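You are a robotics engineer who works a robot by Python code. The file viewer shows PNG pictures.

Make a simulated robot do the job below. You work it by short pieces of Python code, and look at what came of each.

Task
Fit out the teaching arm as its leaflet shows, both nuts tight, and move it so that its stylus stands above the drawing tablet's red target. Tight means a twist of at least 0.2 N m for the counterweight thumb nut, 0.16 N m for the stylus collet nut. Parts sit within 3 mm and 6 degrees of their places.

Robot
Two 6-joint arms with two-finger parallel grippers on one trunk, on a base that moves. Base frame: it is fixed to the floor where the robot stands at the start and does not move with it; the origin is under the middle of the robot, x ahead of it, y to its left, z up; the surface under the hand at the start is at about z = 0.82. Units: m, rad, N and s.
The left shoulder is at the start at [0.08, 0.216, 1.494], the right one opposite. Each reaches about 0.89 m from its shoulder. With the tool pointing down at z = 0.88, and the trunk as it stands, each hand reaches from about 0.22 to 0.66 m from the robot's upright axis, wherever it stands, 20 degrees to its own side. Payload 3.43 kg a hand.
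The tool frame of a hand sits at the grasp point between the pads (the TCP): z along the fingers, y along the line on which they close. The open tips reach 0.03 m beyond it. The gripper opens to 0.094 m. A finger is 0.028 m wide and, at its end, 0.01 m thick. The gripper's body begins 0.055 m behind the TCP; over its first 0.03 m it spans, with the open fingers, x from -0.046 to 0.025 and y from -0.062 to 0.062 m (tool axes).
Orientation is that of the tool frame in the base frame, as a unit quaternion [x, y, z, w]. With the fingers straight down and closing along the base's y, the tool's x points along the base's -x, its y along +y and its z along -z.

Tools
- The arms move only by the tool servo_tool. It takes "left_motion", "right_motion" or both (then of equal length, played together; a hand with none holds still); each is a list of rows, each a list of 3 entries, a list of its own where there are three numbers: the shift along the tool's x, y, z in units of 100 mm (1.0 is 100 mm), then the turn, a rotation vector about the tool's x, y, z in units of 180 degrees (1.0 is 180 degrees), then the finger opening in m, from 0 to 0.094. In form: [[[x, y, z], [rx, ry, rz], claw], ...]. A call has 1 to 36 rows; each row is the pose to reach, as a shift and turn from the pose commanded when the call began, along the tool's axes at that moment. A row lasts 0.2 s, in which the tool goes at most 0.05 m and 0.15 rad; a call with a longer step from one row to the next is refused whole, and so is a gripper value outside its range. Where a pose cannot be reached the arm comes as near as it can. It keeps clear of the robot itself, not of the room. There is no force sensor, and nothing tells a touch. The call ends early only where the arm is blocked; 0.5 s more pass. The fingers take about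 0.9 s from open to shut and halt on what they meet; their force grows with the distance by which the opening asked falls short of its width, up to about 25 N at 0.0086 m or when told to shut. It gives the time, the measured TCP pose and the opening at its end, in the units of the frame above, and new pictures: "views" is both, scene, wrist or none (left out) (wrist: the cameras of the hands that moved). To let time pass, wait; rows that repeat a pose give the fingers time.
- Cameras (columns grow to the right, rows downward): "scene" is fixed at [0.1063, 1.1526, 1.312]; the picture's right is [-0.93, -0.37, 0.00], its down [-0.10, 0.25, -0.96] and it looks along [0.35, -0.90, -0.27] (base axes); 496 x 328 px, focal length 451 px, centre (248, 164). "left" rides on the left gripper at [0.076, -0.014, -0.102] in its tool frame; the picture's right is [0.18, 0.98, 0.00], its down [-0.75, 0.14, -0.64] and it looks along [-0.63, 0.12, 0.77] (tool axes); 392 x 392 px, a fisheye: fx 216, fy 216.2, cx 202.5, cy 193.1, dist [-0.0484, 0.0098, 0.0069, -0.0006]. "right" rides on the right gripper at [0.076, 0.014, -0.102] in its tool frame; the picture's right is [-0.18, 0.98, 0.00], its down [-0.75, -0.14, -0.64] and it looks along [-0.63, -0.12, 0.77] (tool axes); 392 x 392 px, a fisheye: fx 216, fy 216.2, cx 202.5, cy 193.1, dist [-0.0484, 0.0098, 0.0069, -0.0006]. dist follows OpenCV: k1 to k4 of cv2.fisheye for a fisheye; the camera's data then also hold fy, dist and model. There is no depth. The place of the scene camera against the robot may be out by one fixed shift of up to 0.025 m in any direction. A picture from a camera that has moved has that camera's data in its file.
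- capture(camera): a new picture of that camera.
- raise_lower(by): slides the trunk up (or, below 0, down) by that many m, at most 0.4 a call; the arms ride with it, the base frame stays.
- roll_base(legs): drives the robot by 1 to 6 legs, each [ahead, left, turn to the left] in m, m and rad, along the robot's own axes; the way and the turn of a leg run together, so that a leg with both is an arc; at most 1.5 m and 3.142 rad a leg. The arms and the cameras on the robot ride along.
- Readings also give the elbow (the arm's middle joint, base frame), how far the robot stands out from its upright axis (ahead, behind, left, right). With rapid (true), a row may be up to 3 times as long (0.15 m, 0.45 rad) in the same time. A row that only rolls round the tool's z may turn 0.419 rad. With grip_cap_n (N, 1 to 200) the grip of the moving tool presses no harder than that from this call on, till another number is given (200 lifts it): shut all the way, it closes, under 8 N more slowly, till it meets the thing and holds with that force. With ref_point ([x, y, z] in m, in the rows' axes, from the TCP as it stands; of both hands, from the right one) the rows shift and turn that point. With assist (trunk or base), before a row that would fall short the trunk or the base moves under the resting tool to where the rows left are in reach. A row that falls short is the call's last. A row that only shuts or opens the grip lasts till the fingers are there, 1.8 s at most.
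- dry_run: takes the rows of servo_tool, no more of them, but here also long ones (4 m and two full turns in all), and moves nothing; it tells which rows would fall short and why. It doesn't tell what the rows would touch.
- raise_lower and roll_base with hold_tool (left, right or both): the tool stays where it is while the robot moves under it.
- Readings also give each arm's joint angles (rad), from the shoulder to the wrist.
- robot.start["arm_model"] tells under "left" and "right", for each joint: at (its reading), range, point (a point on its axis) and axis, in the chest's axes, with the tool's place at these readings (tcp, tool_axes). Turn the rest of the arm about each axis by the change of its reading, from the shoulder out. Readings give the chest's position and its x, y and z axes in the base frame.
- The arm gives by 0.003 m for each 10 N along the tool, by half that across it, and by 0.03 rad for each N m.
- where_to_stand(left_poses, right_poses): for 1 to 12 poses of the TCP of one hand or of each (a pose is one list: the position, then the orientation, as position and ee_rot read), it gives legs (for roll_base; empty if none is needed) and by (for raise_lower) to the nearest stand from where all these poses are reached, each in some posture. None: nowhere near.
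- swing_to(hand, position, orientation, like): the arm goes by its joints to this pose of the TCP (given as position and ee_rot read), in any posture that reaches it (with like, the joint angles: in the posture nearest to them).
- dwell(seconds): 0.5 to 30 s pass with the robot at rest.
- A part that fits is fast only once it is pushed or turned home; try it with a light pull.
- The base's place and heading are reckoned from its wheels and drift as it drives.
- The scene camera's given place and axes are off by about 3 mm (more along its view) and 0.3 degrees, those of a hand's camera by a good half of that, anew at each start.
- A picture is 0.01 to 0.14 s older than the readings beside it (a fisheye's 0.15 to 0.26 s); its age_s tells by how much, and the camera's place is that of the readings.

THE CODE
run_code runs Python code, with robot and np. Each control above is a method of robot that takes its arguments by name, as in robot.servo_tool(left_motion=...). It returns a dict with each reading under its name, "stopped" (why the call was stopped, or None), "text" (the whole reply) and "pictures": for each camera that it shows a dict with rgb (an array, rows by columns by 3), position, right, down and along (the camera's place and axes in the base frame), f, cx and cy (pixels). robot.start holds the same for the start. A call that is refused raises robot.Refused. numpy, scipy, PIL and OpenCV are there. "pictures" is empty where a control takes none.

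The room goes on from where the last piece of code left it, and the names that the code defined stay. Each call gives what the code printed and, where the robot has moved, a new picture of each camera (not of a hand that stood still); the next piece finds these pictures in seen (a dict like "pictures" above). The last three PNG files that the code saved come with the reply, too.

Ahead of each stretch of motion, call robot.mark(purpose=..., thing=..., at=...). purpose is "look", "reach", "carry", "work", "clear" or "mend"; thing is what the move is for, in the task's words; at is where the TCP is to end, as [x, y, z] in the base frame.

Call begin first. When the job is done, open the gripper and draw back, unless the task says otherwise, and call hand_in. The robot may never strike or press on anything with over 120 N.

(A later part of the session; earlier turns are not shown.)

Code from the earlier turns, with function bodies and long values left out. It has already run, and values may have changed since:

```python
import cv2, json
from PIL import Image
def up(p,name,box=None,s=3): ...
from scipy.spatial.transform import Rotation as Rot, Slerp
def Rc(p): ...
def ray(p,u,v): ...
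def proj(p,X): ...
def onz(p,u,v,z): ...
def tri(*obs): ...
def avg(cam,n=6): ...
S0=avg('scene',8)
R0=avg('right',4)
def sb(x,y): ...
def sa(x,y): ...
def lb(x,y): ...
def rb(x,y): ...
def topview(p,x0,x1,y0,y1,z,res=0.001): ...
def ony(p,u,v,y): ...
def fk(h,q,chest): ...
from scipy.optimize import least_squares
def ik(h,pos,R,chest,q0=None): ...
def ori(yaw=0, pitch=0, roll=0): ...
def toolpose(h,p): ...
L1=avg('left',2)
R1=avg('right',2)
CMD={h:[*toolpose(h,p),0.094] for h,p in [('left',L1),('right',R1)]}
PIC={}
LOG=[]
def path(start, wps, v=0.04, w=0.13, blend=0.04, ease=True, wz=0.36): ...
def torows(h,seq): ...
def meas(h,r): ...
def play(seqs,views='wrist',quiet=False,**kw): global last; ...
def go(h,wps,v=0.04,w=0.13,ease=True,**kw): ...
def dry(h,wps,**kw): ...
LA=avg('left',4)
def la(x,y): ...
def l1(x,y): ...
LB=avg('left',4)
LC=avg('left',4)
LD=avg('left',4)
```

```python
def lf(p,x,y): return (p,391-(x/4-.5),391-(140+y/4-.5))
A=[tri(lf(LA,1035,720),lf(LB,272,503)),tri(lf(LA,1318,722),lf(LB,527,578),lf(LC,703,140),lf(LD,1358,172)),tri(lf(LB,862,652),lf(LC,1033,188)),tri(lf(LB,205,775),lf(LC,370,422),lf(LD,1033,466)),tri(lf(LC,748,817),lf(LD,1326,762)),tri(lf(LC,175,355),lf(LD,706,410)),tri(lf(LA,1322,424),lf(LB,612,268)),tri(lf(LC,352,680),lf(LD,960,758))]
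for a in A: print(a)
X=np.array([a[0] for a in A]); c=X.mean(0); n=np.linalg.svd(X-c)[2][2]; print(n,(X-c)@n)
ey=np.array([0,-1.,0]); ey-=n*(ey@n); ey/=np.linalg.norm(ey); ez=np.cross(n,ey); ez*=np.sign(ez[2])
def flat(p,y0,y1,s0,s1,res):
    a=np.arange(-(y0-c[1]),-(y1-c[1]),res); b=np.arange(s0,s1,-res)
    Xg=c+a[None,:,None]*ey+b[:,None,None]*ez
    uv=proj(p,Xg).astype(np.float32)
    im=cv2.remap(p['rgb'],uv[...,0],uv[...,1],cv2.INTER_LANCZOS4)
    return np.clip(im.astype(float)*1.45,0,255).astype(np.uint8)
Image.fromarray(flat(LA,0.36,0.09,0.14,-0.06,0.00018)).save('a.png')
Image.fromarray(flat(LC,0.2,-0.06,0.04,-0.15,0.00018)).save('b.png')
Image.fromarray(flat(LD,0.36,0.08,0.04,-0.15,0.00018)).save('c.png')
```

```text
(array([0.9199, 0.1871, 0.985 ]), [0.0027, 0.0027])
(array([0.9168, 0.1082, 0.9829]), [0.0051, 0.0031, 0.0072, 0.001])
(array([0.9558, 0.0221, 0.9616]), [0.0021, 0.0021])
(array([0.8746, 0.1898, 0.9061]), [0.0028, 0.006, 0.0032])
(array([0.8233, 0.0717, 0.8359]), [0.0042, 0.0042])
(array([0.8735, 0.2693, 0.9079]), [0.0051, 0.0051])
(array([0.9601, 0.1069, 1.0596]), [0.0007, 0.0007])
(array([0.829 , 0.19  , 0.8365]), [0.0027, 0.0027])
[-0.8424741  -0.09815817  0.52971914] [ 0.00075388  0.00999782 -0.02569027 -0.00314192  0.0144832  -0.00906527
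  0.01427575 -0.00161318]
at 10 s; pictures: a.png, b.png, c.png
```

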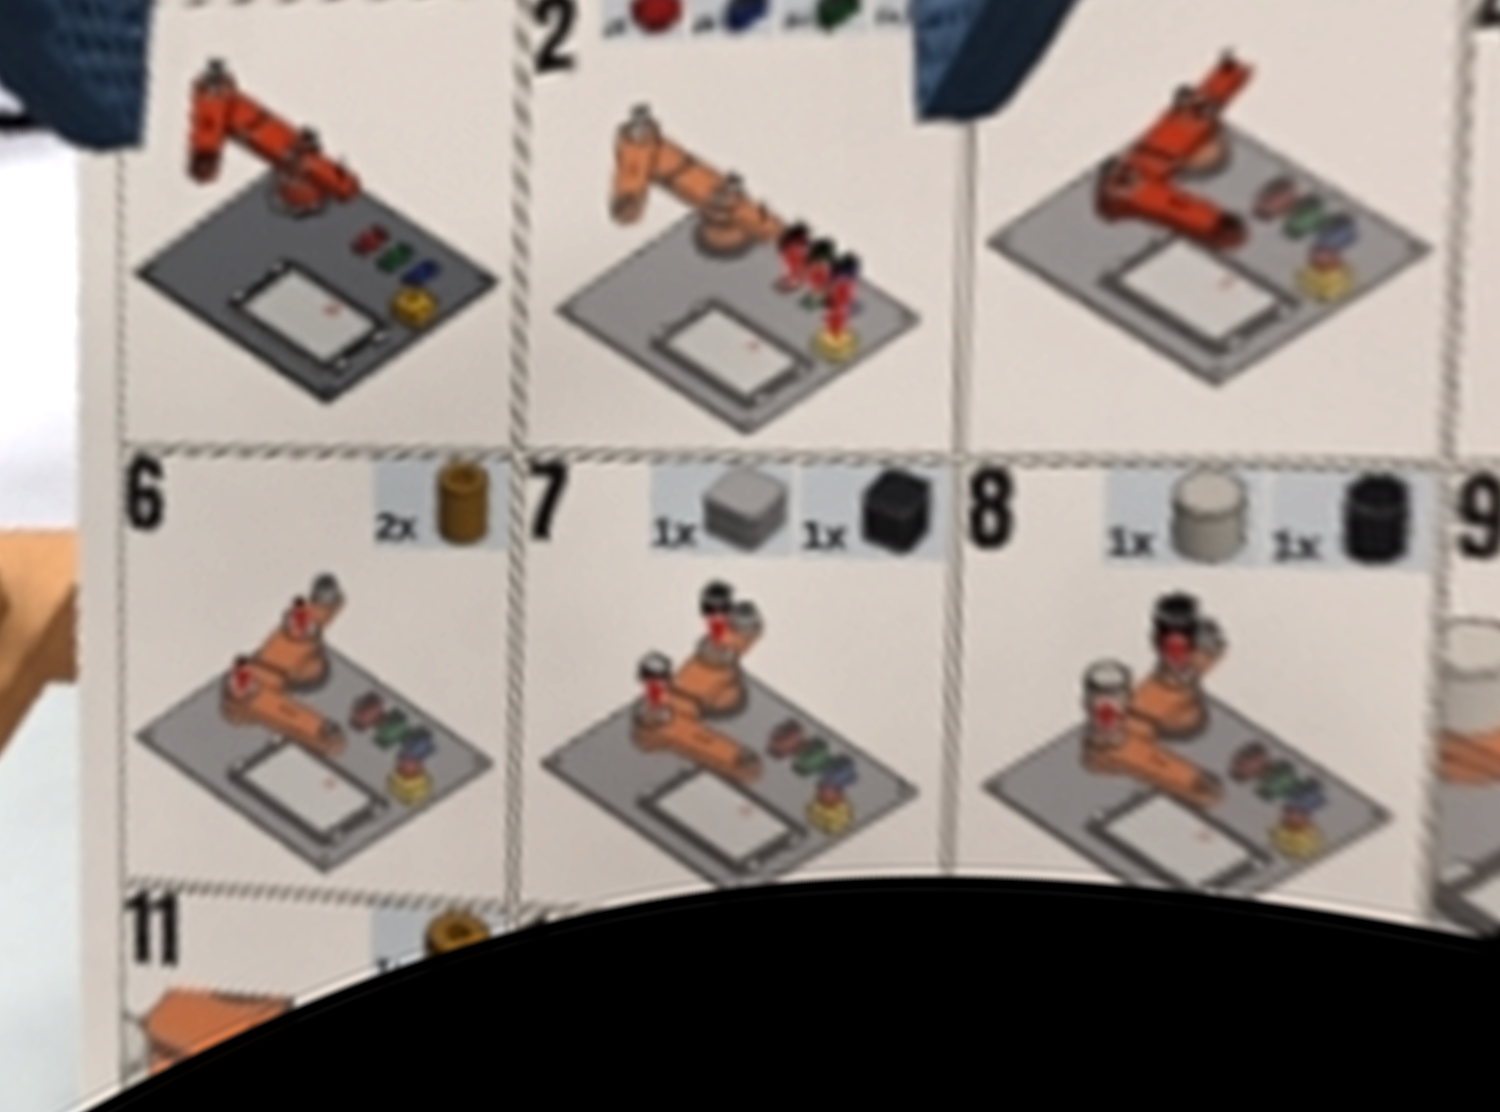

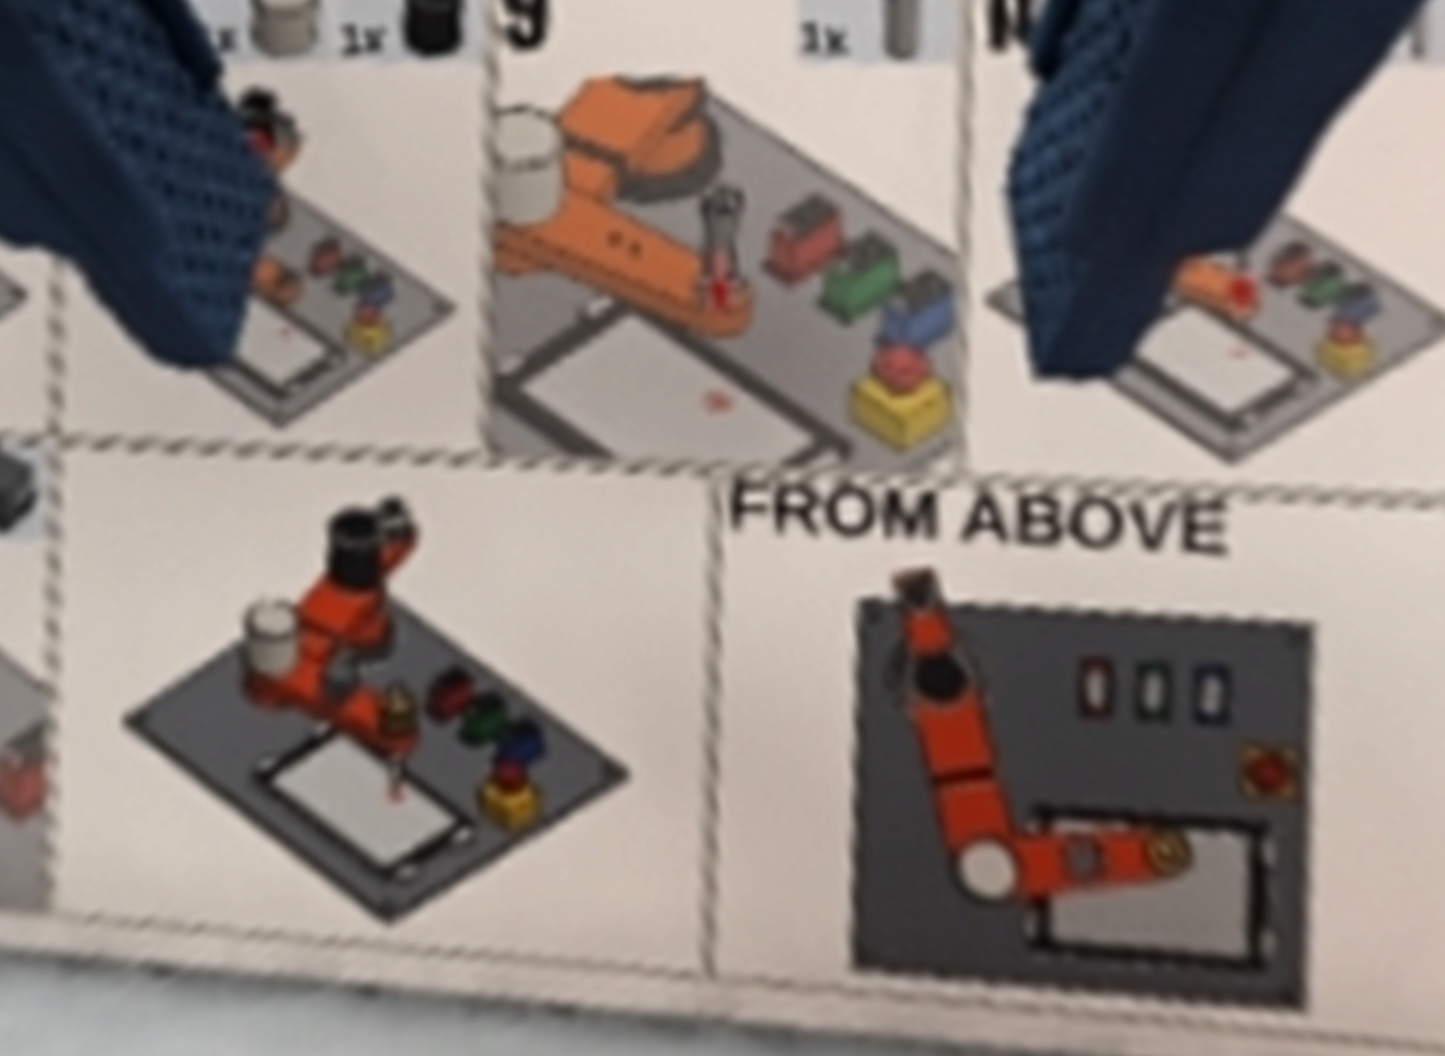

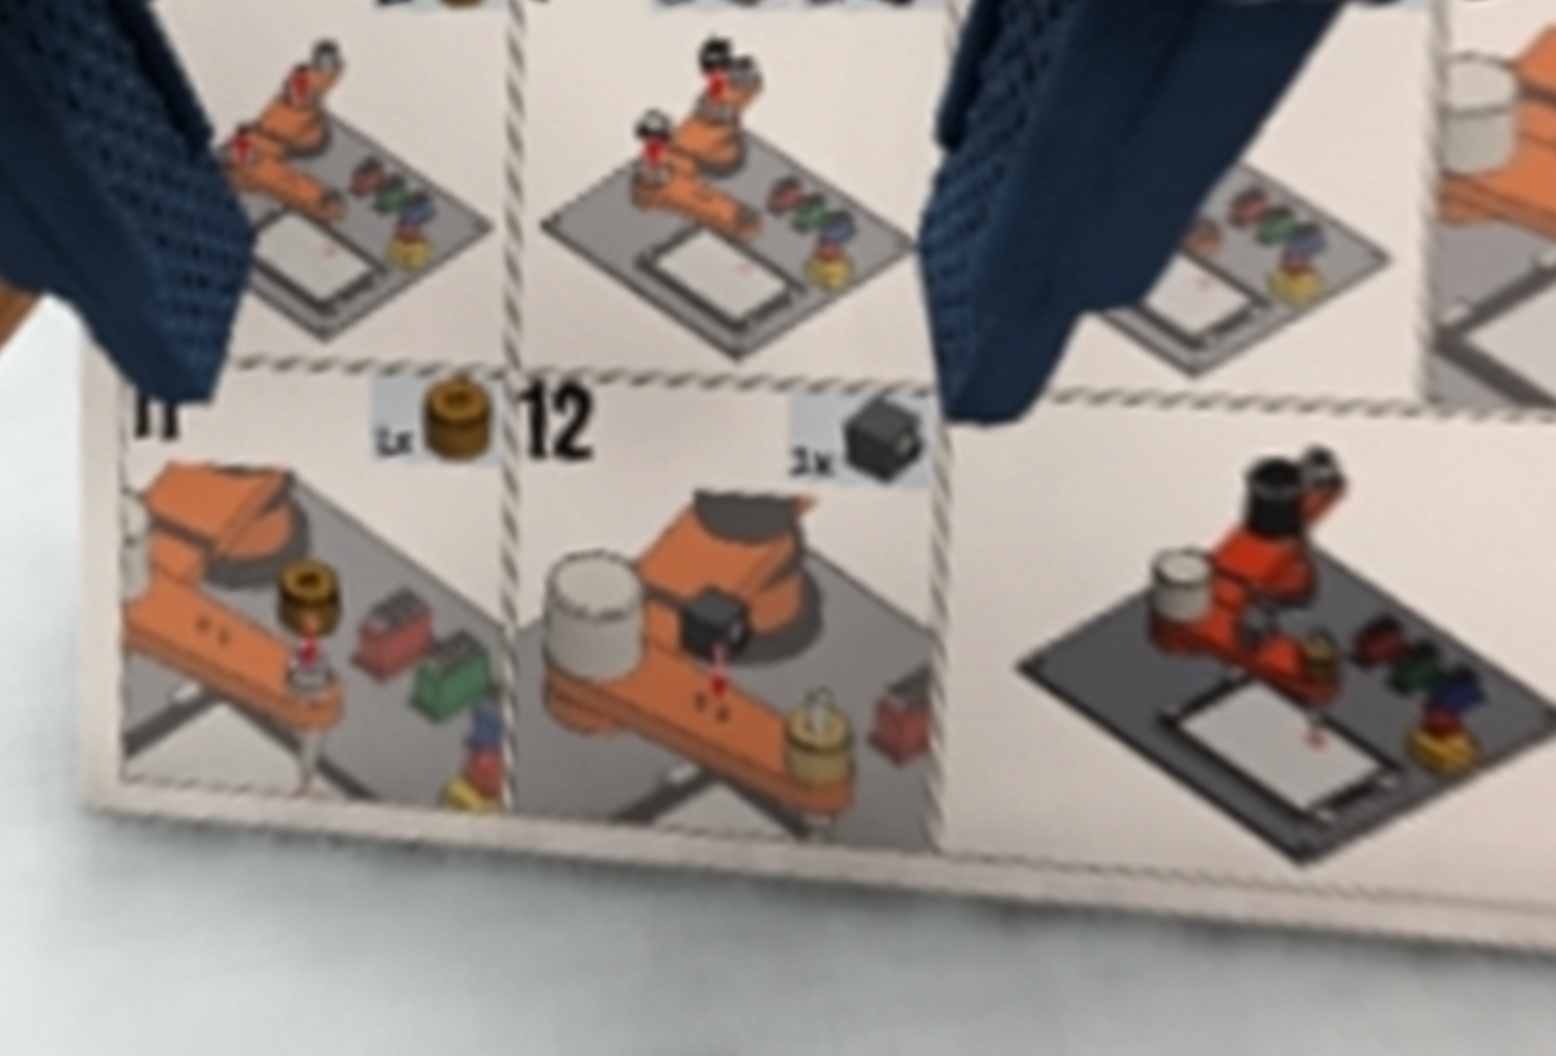

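```python
for nme,p in [('LA',LA),('LB',LB),('LC',LC),('LD',LD)]:
    print(nme,p['position'],p['right'],p['down'],p['along'],p['age_s'])
q=robot.capture(camera='left'); print(q['text']); p=q['pictures']['left']; print(p['position'],p['along'],np.abs(p['rgb'].astype(float)-LD['rgb']).mean())
c=np.array([0.875,0.19,0.907]); n=np.array([-np.cos(np.radians(30)),0,np.sin(np.radians(30))]); ey=np.array([0,-1.,0]); ez=np.cross(n,ey); ez*=np.sign(ez[2])
ims=[flat(p,0.38,-0.08,0.23,-0.12,0.0006) for p in [LA,LB,LC,LD]]
Image.fromarray(np.vstack([np.hstack(ims[:2]),np.hstack(ims[2:])])).save('a.png')
```

```text
LA [0.7449 0.2475 1.0923] [-0.1199  0.9822 -0.1444] [-0.0075  0.1445  0.9895] [ 0.9927  0.1198 -0.0101] 0.239
LB [0.7403 0.0427 1.0832] [-0.1286  0.9817 -0.1401] [0.0256 0.1446 0.9892] [ 0.9914  0.1236 -0.0438] 0.231
LC [0.7209 0.0687 1.0486] [-0.1702  0.9826 -0.0745] [0.4223 0.1411 0.8954] [ 0.8904  0.1209 -0.439 ] 0.236
LD [0.7267 0.2405 1.0498] [-0.1678  0.9838 -0.0624] [0.4875 0.1378 0.8622] [ 0.8568  0.1143 -0.5027] 0.244
taken
[0.7267 0.2405 1.0498] [ 0.8568  0.1143 -0.5027] 5.151575298486741
at 10 s; pictures: a.png
```

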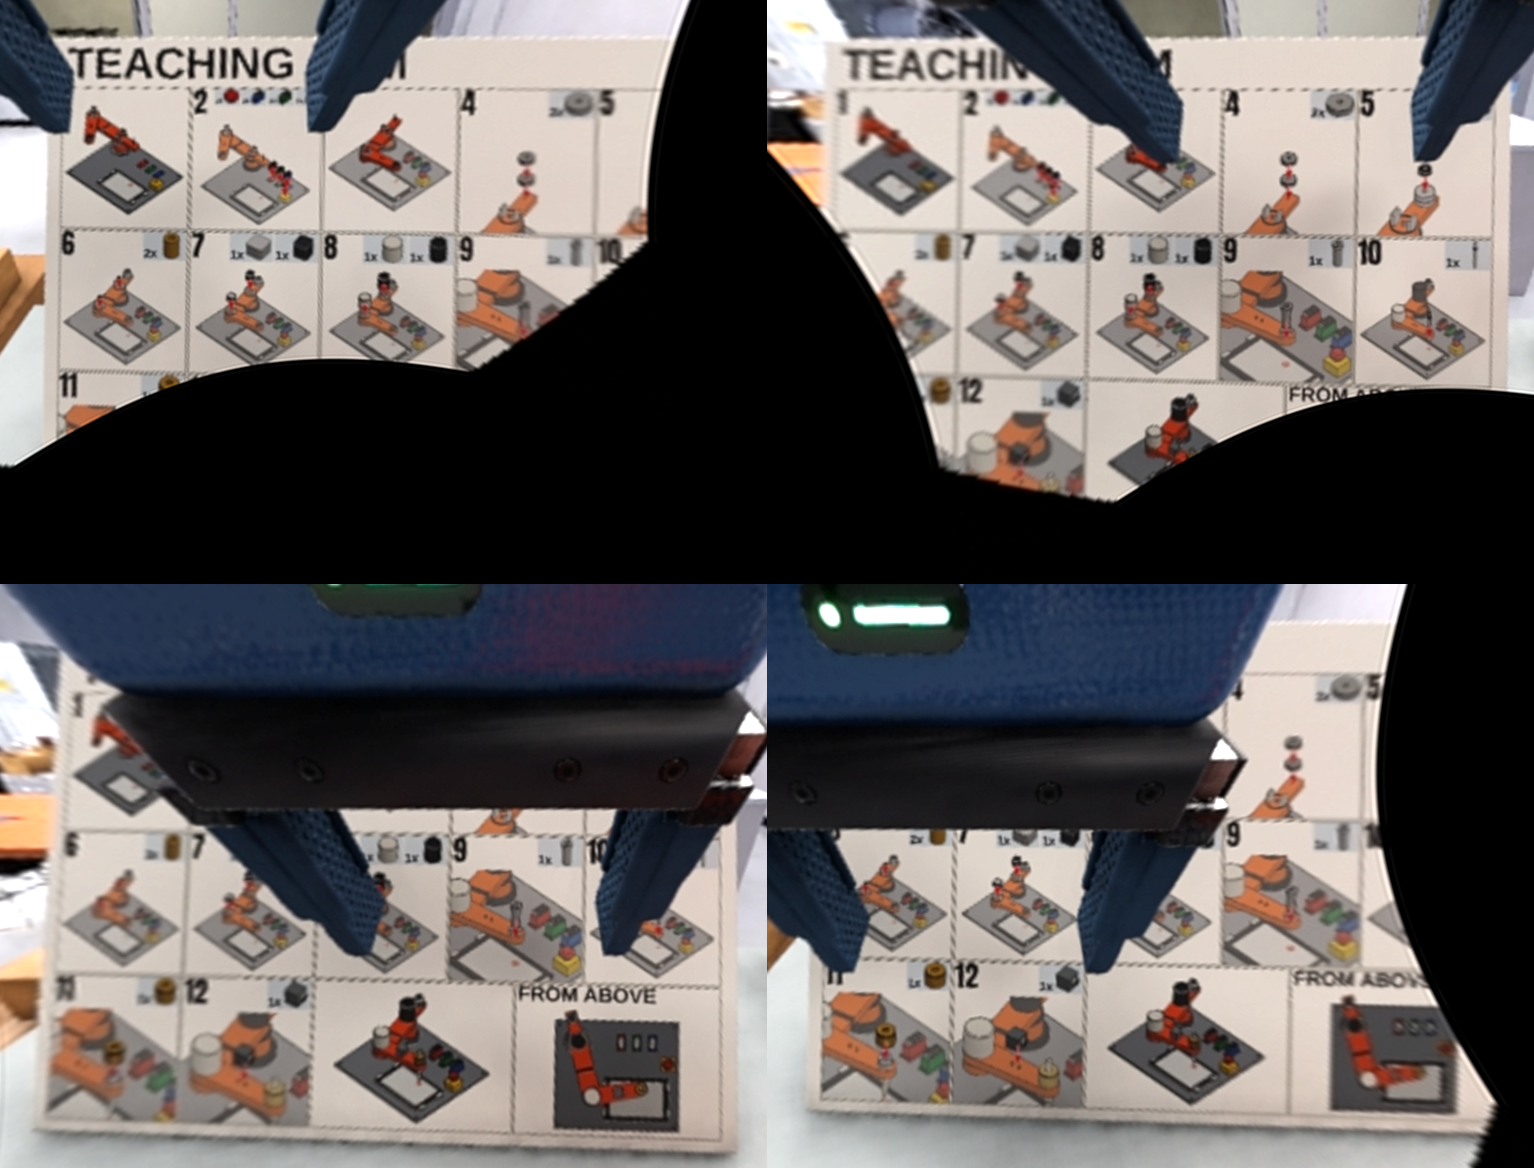

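```python
LD2=p if False else robot.capture(camera='left')['pictures']['left']
print({k:(np.abs(v['rgb'].astype(float)-LD2['rgb']).mean(),v['age_s']) for k,v in seen.items() if k=='left'})
print(np.abs(PIC['left']['rgb'].astype(float)-LD['rgb']).mean(), np.abs(last['pictures']['left']['rgb'].astype(float)-LD['rgb']).mean() if last['pictures'] else None, last['pictures'].keys())
d=np.abs(LD2['rgb'].astype(float)-LD['rgb'])
Image.fromarray(np.hstack([LD['rgb'],LD2['rgb'],np.clip(d*4,0,255).astype(np.uint8)])).resize((1764,588)).save('a.png')
```

```text
{'left': (np.float64(1.7553363182007498), 0.244)}
2.840749947938359 None dict_keys([])
at 10 s; pictures: a.png
```

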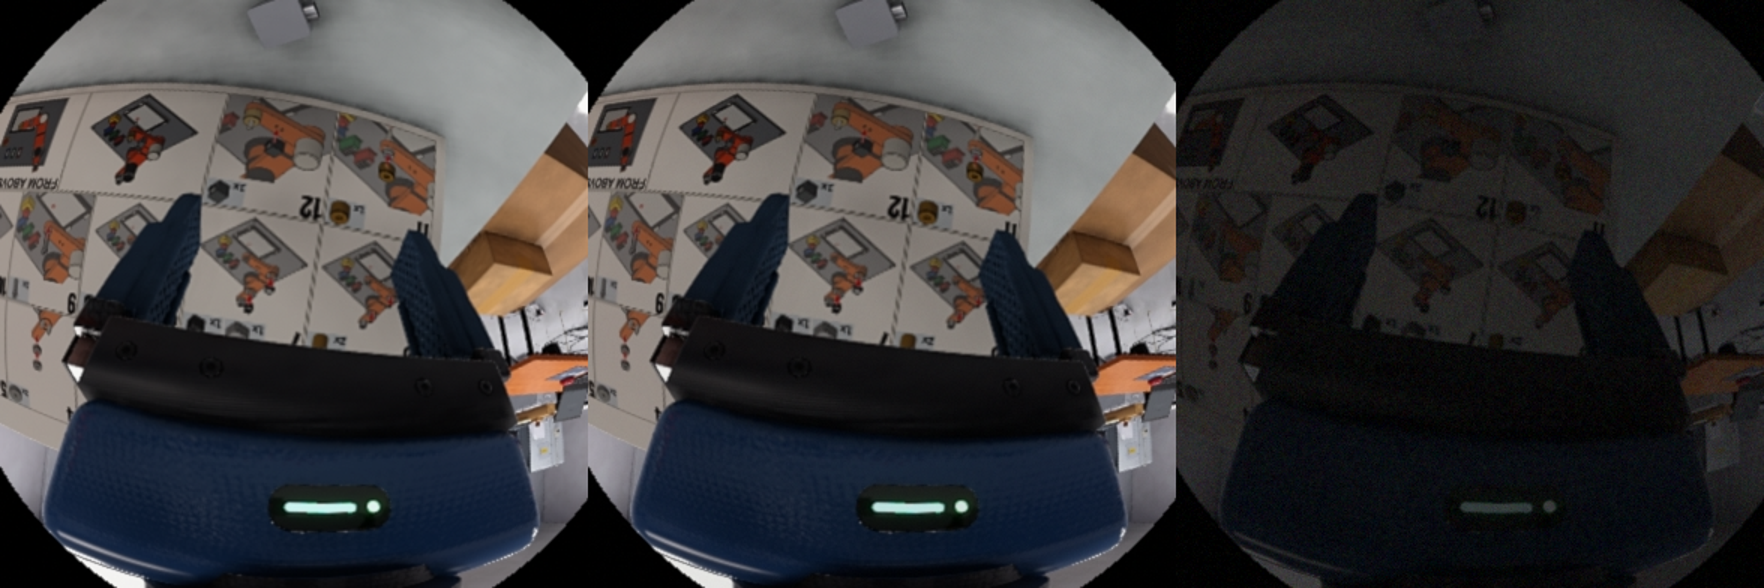

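```python
def grid2X(ix,iy,y0=0.38,s0=0.23,res=0.0006): return c+(-(y0-c[1])+ix*res)*ey+(s0-iy*res)*ez
def gmask(p):
    m=np.zeros((392,392),np.uint8); cv2.circle(m,(202,193),212,1,-1); m[:3]=0;m[:,:3]=0;m[:,-3:]=0
    poly=np.array([[0,392],[20,330],[38,235],[50,195],[92,145],[120,124],[140,126],[140,215],[258,228],[256,175],[268,148],[288,150],[312,180],[345,225],[355,290],[365,392]])
    if p=='right': poly=poly*[-1,1]+[405,0]
    cv2.fillPoly(m,[poly.astype(np.int32)],0); return m
V=[LA,LB,LC,LD]
G=[cv2.cvtColor(i,cv2.COLOR_RGB2GRAY).astype(np.float32) for i in ims]
Ms=[flat(dict(p,rgb=np.dstack([gmask('left')*170]*3)),0.38,-0.08,0.23,-0.12,0.0006)[...,0]>230 for p in V]
tracks=[]; hw=16; sr=16
for iy in range(60,530,22):
  for ix in range(70,720,22):
    ok=[k for k in range(4) if Ms[k][iy-hw-12:iy+hw+13,ix-hw-12:ix+hw+13].all()]
    if len(ok)<2: continue
    k0=ok[0]; T=G[k0][iy-hw:iy+hw+1,ix-hw:ix+hw+1]
    gx,gy=np.gradient(cv2.GaussianBlur(T,(0,0),1.5)); ev=np.linalg.eigvalsh([[np.mean(gx*gx),np.mean(gx*gy)],[np.mean(gx*gy),np.mean(gy*gy)]])
    if ev[0]<8: continue
    t=[(k0,proj(V[k0],grid2X(ix,iy)))]
    for k in ok[1:]:
        W=G[k][iy-hw-sr:iy+hw+sr+1,ix-hw-sr:ix+hw+sr+1]
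        m=cv2.matchTemplate(cv2.GaussianBlur(W,(0,0),1),cv2.GaussianBlur(T,(0,0),1),cv2.TM_CCOEFF_NORMED); j,i=np.unravel_index(m.argmax(),m.shape)
        if m.max()<0.88 or min(i,j)==0 or max(i,j)==2*sr: continue
        di=(m[j,i-1]-m[j,i+1])/(2*(m[j,i-1]-2*m[j,i]+m[j,i+1])); dj=(m[j-1,i]-m[j+1,i])/(2*(m[j-1,i]-2*m[j,i]+m[j+1,i]))
        t.append((k,proj(V[k],grid2X(ix+i+di-sr,iy+j+dj-sr))))
    if len(t)>1: tracks.append(t)
print(len(tracks),np.bincount([k for t in tracks for k,_ in t]))
def pert(p,d):
    q=dict(p); R=Rot.from_rotvec(d[3:6]).as_matrix(); q['position']=np.array(p['position'])+d[:3]
    for k in ['right','down','along']: q[k]=R@np.array(p[k])
    return q
rays=[[(k,Rc(V[k])@ray(V[k],*uv)[1]) for k,uv in t] for t in tracks]
def resid(Vs,pl):
    nn=n+pl[1]*ey+pl[2]*ez; out=[]; Rs=[Rc(v).T for v in Vs]
    for t in rays:
        Xs=[]
        for k,d in t:
            d=Rs[k]@d; o=Vs[k]['position']; Xs.append(o+d*(((c+pl[0]*n-o)@nn)/(d@nn)))
        Xs=np.array(Xs); e=Xs-Xs.mean(0); out+=list(e@ey)+list(e@ez)
    return np.array(out)
def f(x):
    Vs=[pert(V[k],x[6*k:6*k+6]) for k in range(4)]
    return np.r_[resid(Vs,x[24:])/0.0004,(x[:24].reshape(4,6)/[.002,.002,.002,.006,.006,.006]).ravel()]
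s=least_squares(f,np.zeros(27),loss='soft_l1',x_scale=1e-3)
print((s.x[:24].reshape(4,6)*[1e3,1e3,1e3,57.3,57.3,57.3]).round(2),s.x[24:],np.median(np.abs(s.fun[:-24]))*0.4)
qs=[[0.099, 0.422, 0.0, 1.386, 0.093, -0.937, -0.113],[-0.302, 0.485, 0.0, 1.257, -0.281, -0.948, 0.38],[-0.239, 0.574, 0.0, 1.002, -0.11, -1.168, 0.265],[0.079, 0.578, 0.0, 0.993, 0.03, -1.218, -0.084]]
for k in range(4):
    tp,tR=toolpose('left',pert(V[k],s.x[6*k:6*k+6])); cp,cR=LOG[k][1:3]
    fp,fR,_=fk('left',qs[k],np.array([0.14,0,1.4936]))
    print('BA-cmd',((tp-cp)*1e3).round(1),np.degrees(Rot.from_matrix(tR@cR.T).as_rotvec()).round(2),'FK-cmd',((fp-cp)*1e3).round(1),np.degrees(Rot.from_matrix(fR@cR.T).as_rotvec()).round(2))
print(last['text'])
```

```text
132 [ 88 115  30  50]
[[-0.93 -0.12 -0.37  0.13  0.26  0.01]
 [-0.59  0.9  -0.71  0.13  0.15  0.02]
 [ 2.62 -1.02  5.38 -0.08 -0.62 -0.06]
 [-0.18  0.21 -0.93 -0.06 -0.03 -0.07]] [ 0.00132264 -0.02489124  0.00334651] 0.04058454278968983
BA-cmd [-1.2 -3.2 -1.3] [-0.04  0.33  0.07] FK-cmd [2.3 0.2 0.9] [-0.21 -0.18  0.26]
BA-cmd [-1.9 -1.4  0.2] [-0.04  0.16  0.3 ] FK-cmd [1.4 1.6 1. ] [-0.14  0.02  0.47]
BA-cmd [ 3.2 -2.9  8.3] [ 0.   -0.87  0.04] FK-cmd [1.8 2.3 2.4] [ 0.15 -0.19  0.25]
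BA-cmd [-1.2 -0.7 -2.9] [ 0.   -0.09 -0.4 ] FK-cmd [ 1.8  3.6 -0.5] [-0.05 -0.31  0.01]
time_s: 9.7
left_position: [0.8348, 0.2545, 0.9805]
left_ee_rot: [0.002, 0.985, 0.0, 0.175]
left_width: 0.0939
left_joint angles: [0.079, 0.578, 0.0, 0.993, 0.03, -1.218, -0.084]
left_elbow: [0.4454, 0.2297, 1.2083]
right_position: [0.6382, -0.4059, 0.9998]
right_ee_rot: [0.002, 1.0, 0.0, -0.001]
right_width: 0.0941
right_joint angles: [0.417, 0.311, 0.0, 1.518, 0.0, -1.827, -0.417]
right_elbow: [0.351, -0.2761, 1.1618]
left joints allow a turn about the tool's z of: [2.793, -2.967]
trunk travel left (down, up): [-0.825, 0.015]
robot x, y, heading: [0.1394, -0.0005, -0.005]
stands out: [0.719, 0.361, 0.32, 0.466]
chest position: [0.1372, -0.0013, 1.4938]
chest axes: [[1.0, -0.0033, -0.0002], [0.0033, 1.0, 0.0004], [0.0002, -0.0004, 1.0]]
at 10 s; pictures: none, as the robot has not moved
```

```python
r=robot.dwell(seconds=0.5); print(r['time_s'],r['left_position'],r['left_joint angles'])
LD3=robot.capture(camera='left')['pictures']['left']; print(LD3['position'],LD3['along'],LD3['age_s'])
def shift(a,b,box):
    g=lambda p:cv2.cvtColor(p['rgb'],cv2.COLOR_RGB2GRAY)[box[1]:box[3],box[0]:box[2]].astype(np.float32)
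    return cv2.findTransformECC(g(a),g(b),np.eye(2,3,dtype=np.float32),cv2.MOTION_TRANSLATION)[1][:,2]
print(shift(LD,LD2,(60,50,290,125)),shift(LD,LD3,(60,50,290,125)),shift(PIC['left'],LD3,(60,50,290,125)))
```

```text
10.2 [0.835, 0.2564, 0.9814] [0.079, 0.578, 0.0, 0.993, 0.028, -1.22, -0.084]
[0.7269 0.241  1.05  ] [ 0.8569  0.1147 -0.5025] 0.223
[-2.1271757e-03  6.6803608e-05] [-0.13113807 -0.50220764] [-0.13230953 -0.50628597]
at 10 s; pictures: scene
```

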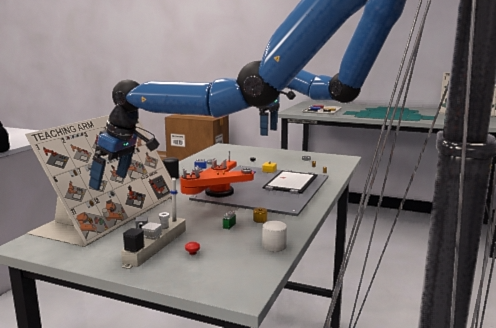

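```python
S2=avg('scene',3)
up(S2,'a.png',None,3)
up(S2,'b.png',(150,140,340,230),8)
Image.fromarray(np.hstack([topview(R0,0.35,1.0,-0.7,0.0,0.82,0.0009),topview(R1,0.35,1.0,-0.7,0.0,0.82,0.0009)])).save('c.png')
def r1(x,y): return (R1,x/3-.5,y/3-.5)
print('target',tri(rb(862,388),r1(844,91)),'stud y',tri(rb(702,582),r1(667,305)),'disc',tri(rb(227,505),r1(131,293)),'coupler',tri(rb(324,380),r1(237,112)),'screw',tri(rb(680,691),r1(652,519)))
```

```text
target (array([ 0.5516, -0.2941,  0.8388]), [0.0008, 0.0008]) stud y (array([ 0.6313, -0.3812,  0.8647]), [0.0005, 0.0005]) disc (array([ 0.5541, -0.6339,  0.8317]), [0.0008, 0.0008]) coupler (array([ 0.4997, -0.5352,  0.841 ]), [0.0006, 0.0006]) screw (array([ 0.7494, -0.403 ,  0.8316]), [0.0012, 0.0012])
at 10 s; pictures: a.png, b.png, c.png
```

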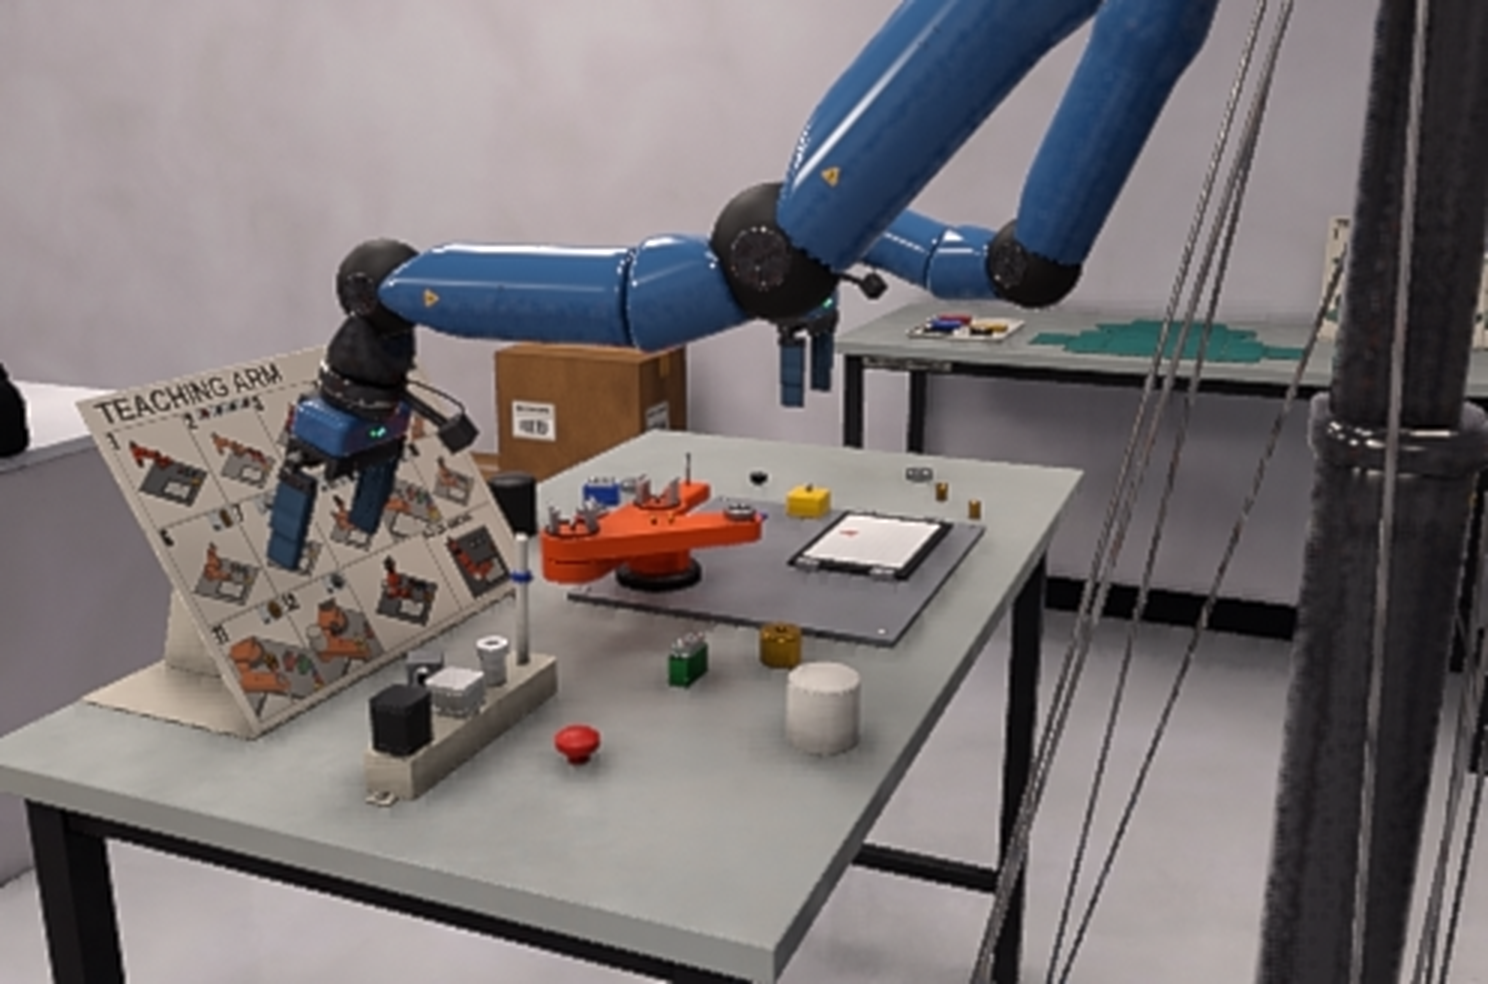

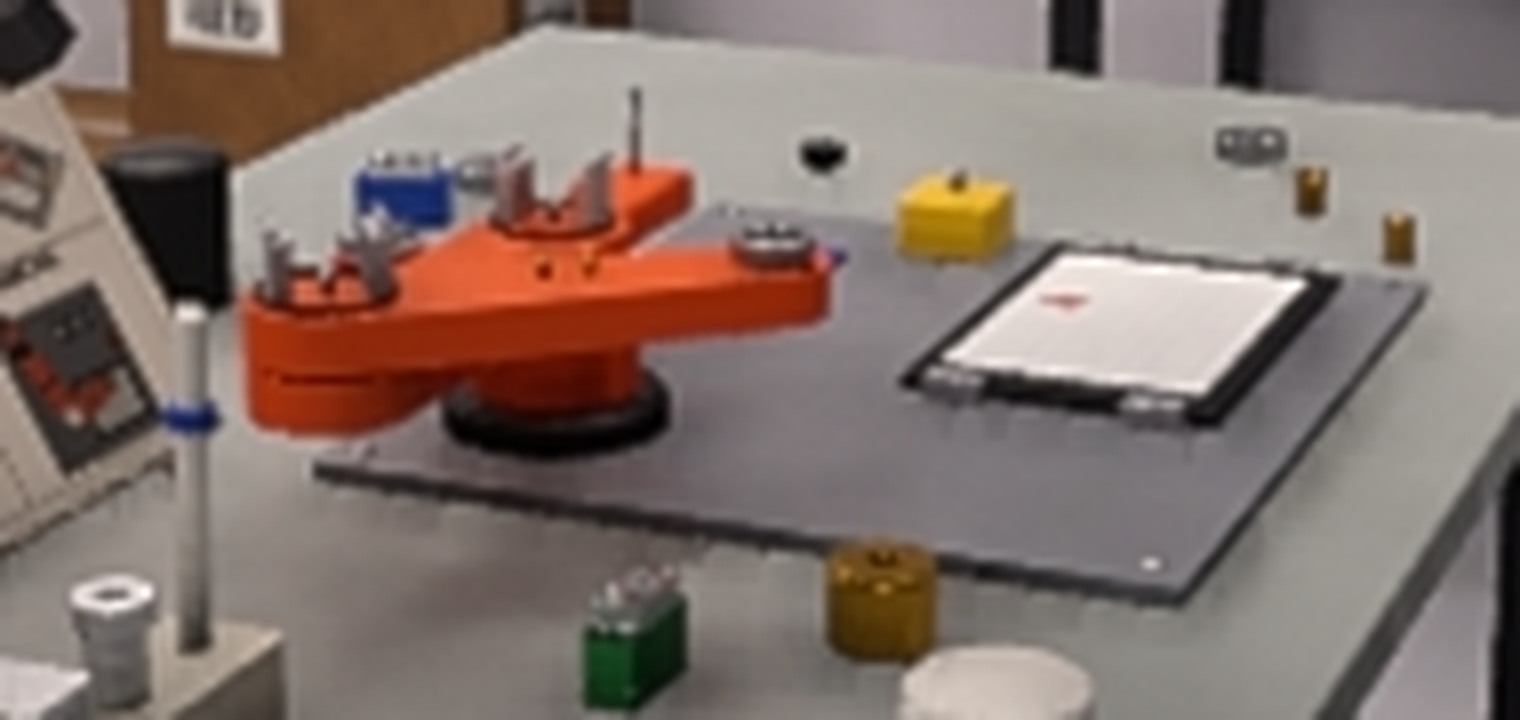

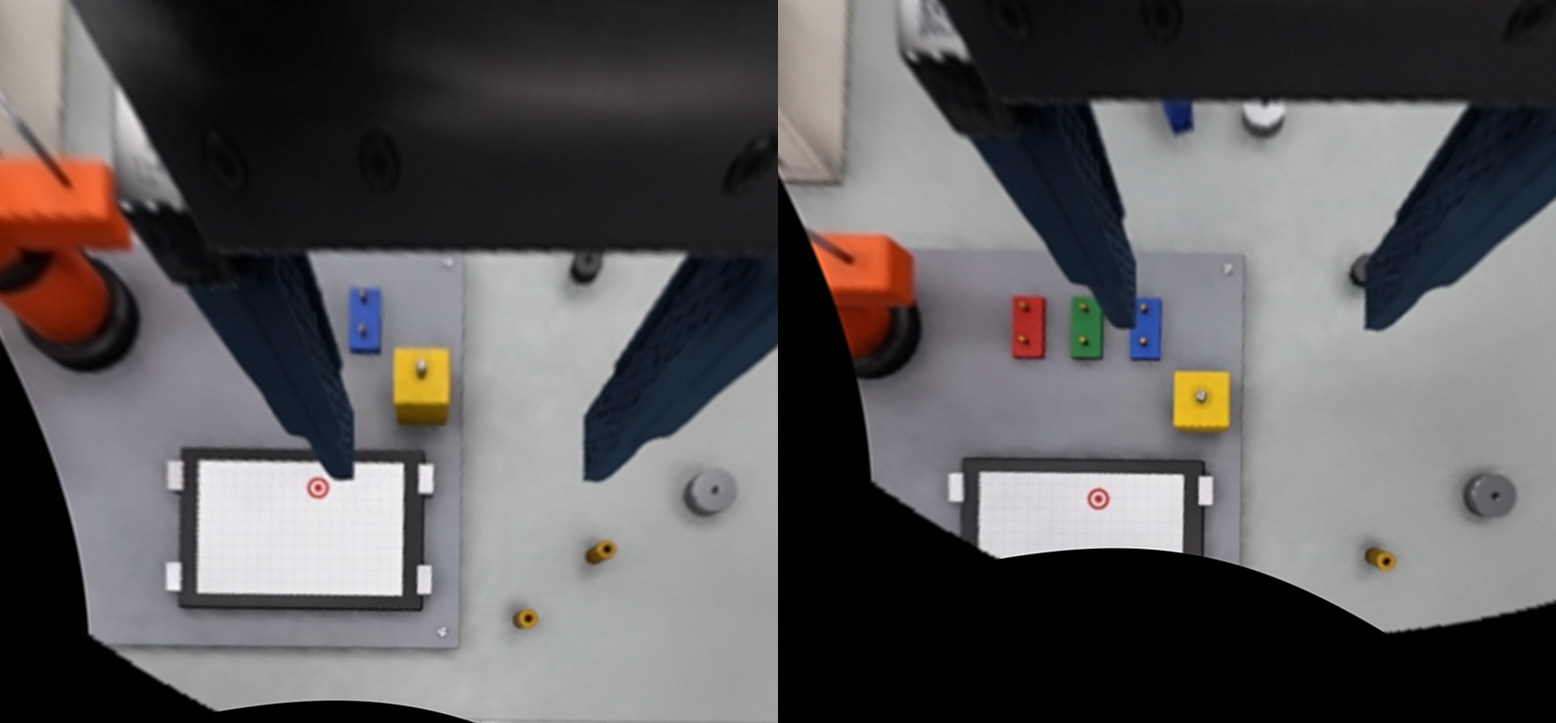

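```python
def s2(x,y): return (S2,150+x/8-.5,140+y/8-.5)
def s3(p,x,y): return (p,x/3-.5,y/3-.5)
pairs=[([0.5516,-0.2941,0.8388],sb(1040,286)),([0.6313,-0.3812,0.8647],s2(958,174)),([0.5541,-0.6339,0.8317],s2(1251,137)),([0.4997,-0.5352,0.841],s2(1311,173)),([0.684,0.2014,0.9617],sb(382,292)),([0.6837,0.2519,0.8879],sb(324,506)),([0.5836,0.294,0.8344],sb(495,695))]
def f(x): return np.r_[np.concatenate([proj(pert(S0,x),X)-np.array(o[1:]) for X,o in pairs]),x[:3]/0.02,x[3:]/0.005]
s=least_squares(f,np.zeros(6)); print(s.x,s.fun.round(1)); SD=s.x
def sc(p): return pert(p,SD)
def S(o): return (sc(o[0]),)+o[1:]
print('table edge',onz(*S(s3(S2,775,950)),0.82),onz(*S(s3(S2,1083,470)),0.82))
for a,b in [((1143,984),(972,984)),((1152,984),(977,984)),((1192,984),(1047,984)),((1210,984),(1060,984)),((1457,0),(1260,0)),((1475,0),(1290,0))]:
    p1=sc(S0); p0=dict(p1,position=p1['position']+[0.14,0,0])
    print(tri(s3(p0,*a),s3(p1,*b)))
print('blue',onz(*S(s2(405,225)),0.82),onz(*r1(745,668),0.82))
print('disc2',onz(*S(s2(480,180)),0.825),onz(*r1(636,705),0.83))
print('black cap',onz(*S(s2(175,295)),0.82),onz(*lf(LC,1420,615),0.82),'red drv',onz(*lf(LC,1515,765),0.82))
print('nut',onz(*S(s2(823,150)),0.835))
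for nm,pt in dict(green=sb(718,578),brass=sb(902,540),white=sb(988,700),red=sb(495,738),base=s2(556,420)).items(): print(nm,onz(*S(pt),0.82).round(3))
print('cam',tri(lf(LD,825,950),l1(195,418),lf(LC,140,775)))
print('stud',tri(S(s2(635,92)),rb(1100,722)),tri(S(s2(635,172)),rb(1075,677),r1(1153,470)))
```

```text
[ 2.96382761e-03 -1.47370975e-02 -1.54613416e-02  1.67105915e-05
 -3.16688668e-04  4.16338253e-03] [-0.8 -0.1 -0.6  0.3  0.2 -0.3 -0.   0.  -0.   0.2  0.4 -1.1  0.5  1.
  0.1 -0.7 -0.8  0.  -0.1  0.8]
table edge [0.35371223 0.47555856 0.82      ] [ 0.3508887  -0.76682779  0.82      ]
(array([0.2975, 0.1565, 0.6195]), [0.0149, 0.0149])
(array([0.2898, 0.1754, 0.634 ]), [0.0149, 0.0149])
(array([ 0.264 , -0.0571,  0.4877]), [0.0149, 0.0149])
(array([ 0.2479, -0.0263,  0.5121]), [0.0149, 0.0149])
(array([ 0.1501, -0.065 ,  1.3872]), [0.0021, 0.0021])
(array([ 0.1294, -0.1576,  1.3936]), [0.0021, 0.0021])
blue [ 0.90282766 -0.35573999  0.82      ] [ 0.88462415 -0.36130571  0.82      ]
disc2 [ 0.89797171 -0.42773182  0.825     ] [ 0.89515078 -0.43580762  0.83      ]
black cap [ 0.94574574 -0.21352759  0.82      ] [ 0.91929938 -0.19455284  0.82      ] red drv [ 0.83700573 -0.21278174  0.82      ]
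nut [ 0.74566245 -0.5109371   0.835     ]
green [0.567 0.122 0.82 ]
brass [0.506 0.051 0.82 ]
white [0.417 0.195 0.82 ]
red [0.584 0.297 0.82 ]
base [ 0.711 -0.119  0.82 ]
cam (array([0.7662, 0.2226, 0.8486]), [0.0043, 0.0026, 0.0048])
stud (array([ 0.6974, -0.1701,  0.9485]), [0.0018, 0.0018]) (array([ 0.6987, -0.1708,  0.9143]), [0.002, 0.0017, 0.0011])
at 10 s; pictures: none, as the robot has not moved
```

```python
def planeof(p,a,b):
    o,d1=ray(*s3(p,*a)); _,d2=ray(*s3(p,*b)); nn=np.cross(d1,d2); return nn/np.linalg.norm(nn),o
p1=sc(S0); p0=dict(p1,position=p1['position']+[0.14,0,0])
for a,b in [(((1457,0),(1143,984)),((1260,0),(972,984))),(((1475,0),(1152,984)),((1290,0),(977,984))),(((1488,90),(1192,984)),((1283,60),(1047,984))),(((1488,320),(1210,984)),((1340,260),(1060,984)))]:
    n0,o0=planeof(p0,*a); n1,o1=planeof(p1,*b)
    print([np.linalg.solve([n0,n1,[0,0,1]],[n0@o0,n1@o1,z]).round(3) for z in (0.82,0.74)])
def look(h,dw=0.5,n=2):
    global last
    if dw: last=robot.dwell(seconds=dw)
    p=avg(h,n); PIC[h]=p; tp,tR=toolpose(h,p); p['tp']=tp; p['tR']=tR; p['cmd']=[CMD[h][0].copy(),CMD[h][1].copy()]; p['w']=last[h+'_width']; p['q']=last[h+'_joint angles']; p['chest']=last['chest position']
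    print(h,'look tcp',tp.round(4),'err',((tp-CMD[h][0])*1e3).round(1),'read err',((np.array(last[h+'_position'])-CMD[h][0])*1e3).round(1),'rot',np.degrees(Rot.from_matrix(tR@CMD[h][1].T).as_rotvec()).round(2),'w',p['w'])
    return p
def tv(p,cx,cy,z,half=0.05,n=700,grid=0.01,gain=1.0,marks=()):
    res=2*half/n; xs=cx+half-(np.arange(n)+.5)*res; ys=cy+half-(np.arange(n)+.5)*res
    X=np.stack(np.broadcast_arrays(xs[:,None],ys[None,:],z),-1); uv=proj(p,X).astype(np.float32)
    im=np.clip(cv2.remap(p['rgb'],uv[...,0],uv[...,1],cv2.INTER_CUBIC)*float(gain),0,255).astype(np.uint8)
    px=lambda x,y:(int(round(((cy+half-y)/res-.5)*16)),int(round(((cx+half-x)/res-.5)*16)))
    if grid:
        for x in np.arange(np.ceil((cx-half)/grid),(cx+half)/grid)*grid:
            for y in np.arange(np.ceil((cy-half)/grid),(cy+half)/grid)*grid: cv2.circle(im,px(x,y),20,(0,255,255),-1,cv2.LINE_AA,4)
            cv2.putText(im,'%.0f'%(x*1e3),(2,px(x,0)[1]//16+4),0,0.4,(255,255,0),1)
        for y in np.arange(np.ceil((cy-half)/grid),(cy+half)/grid)*grid: cv2.putText(im,'%.0f'%(y*1e3),(px(0,y)[0]//16-14,12),0,0.4,(255,255,0),1)
    for m in marks:
        if len(m)==3: cv2.circle(im,px(m[0],m[1]),int(m[2]/res*16),(0,255,0),1,cv2.LINE_AA,4)
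        else:
            x,y,lx,ly,a=m; a=np.radians(a); cs=[px(x+i*lx/2*np.cos(a)-j*ly/2*np.sin(a),y+i*lx/2*np.sin(a)+j*ly/2*np.cos(a)) for i,j in [(1,1),(1,-1),(-1,-1),(-1,1)]]
            cv2.polylines(im,[np.array(cs)],True,(0,255,0),1,cv2.LINE_AA,4)
    return im
def sv(name,*ims): Image.fromarray(np.hstack(ims)).save(name)
robot.mark(purpose='reach',thing='red button cap',at=[0.584,0.297,0.858])
go('left',[([0.74,0.29,1.01],ori(0,10),0.08),([0.62,0.297,0.99],ori(),0.065),([0.586,0.297,0.92],ori(),0.06,0.03)],views=None)
B1=look('left')
sv('a.png',tv(L1,0.584,0.297,0.835),tv(B1,0.584,0.297,0.835)); up(B1,'b.png',(0,0,392,260),4)
```

```text
[array([0.259, 0.031, 0.82 ]), array([0.274, 0.043, 0.74 ])]
[array([0.249, 0.016, 0.82 ]), array([0.266, 0.04 , 0.74 ])]
[array([ 0.209, -0.077,  0.82 ]), array([ 0.221, -0.094,  0.74 ])]
[array([ 0.155, -0.201,  0.82 ]), array([ 0.175, -0.192,  0.74 ])]
left t 12.7 cmd [0.586 0.297 0.92 ] err cam mm [ 0.1 -1.2 -1.6] err read [ 0.1 -1.2 -1.6] rot deg [-0.23 -0.34  0.  ] w 0.0603 q [0.223, 0.052, 0.0, 1.604, 0.005, -1.655, -0.218] chest z 1.4938
left look tcp [0.5847 0.2944 0.9197] err [-1.3 -2.6 -0.3] read err [ 0.2 -1.  -1.8] rot [-0.14 -0.21  0.12] w 0.0603
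at 13 s; pictures: scene, left, a.png, b.png
```

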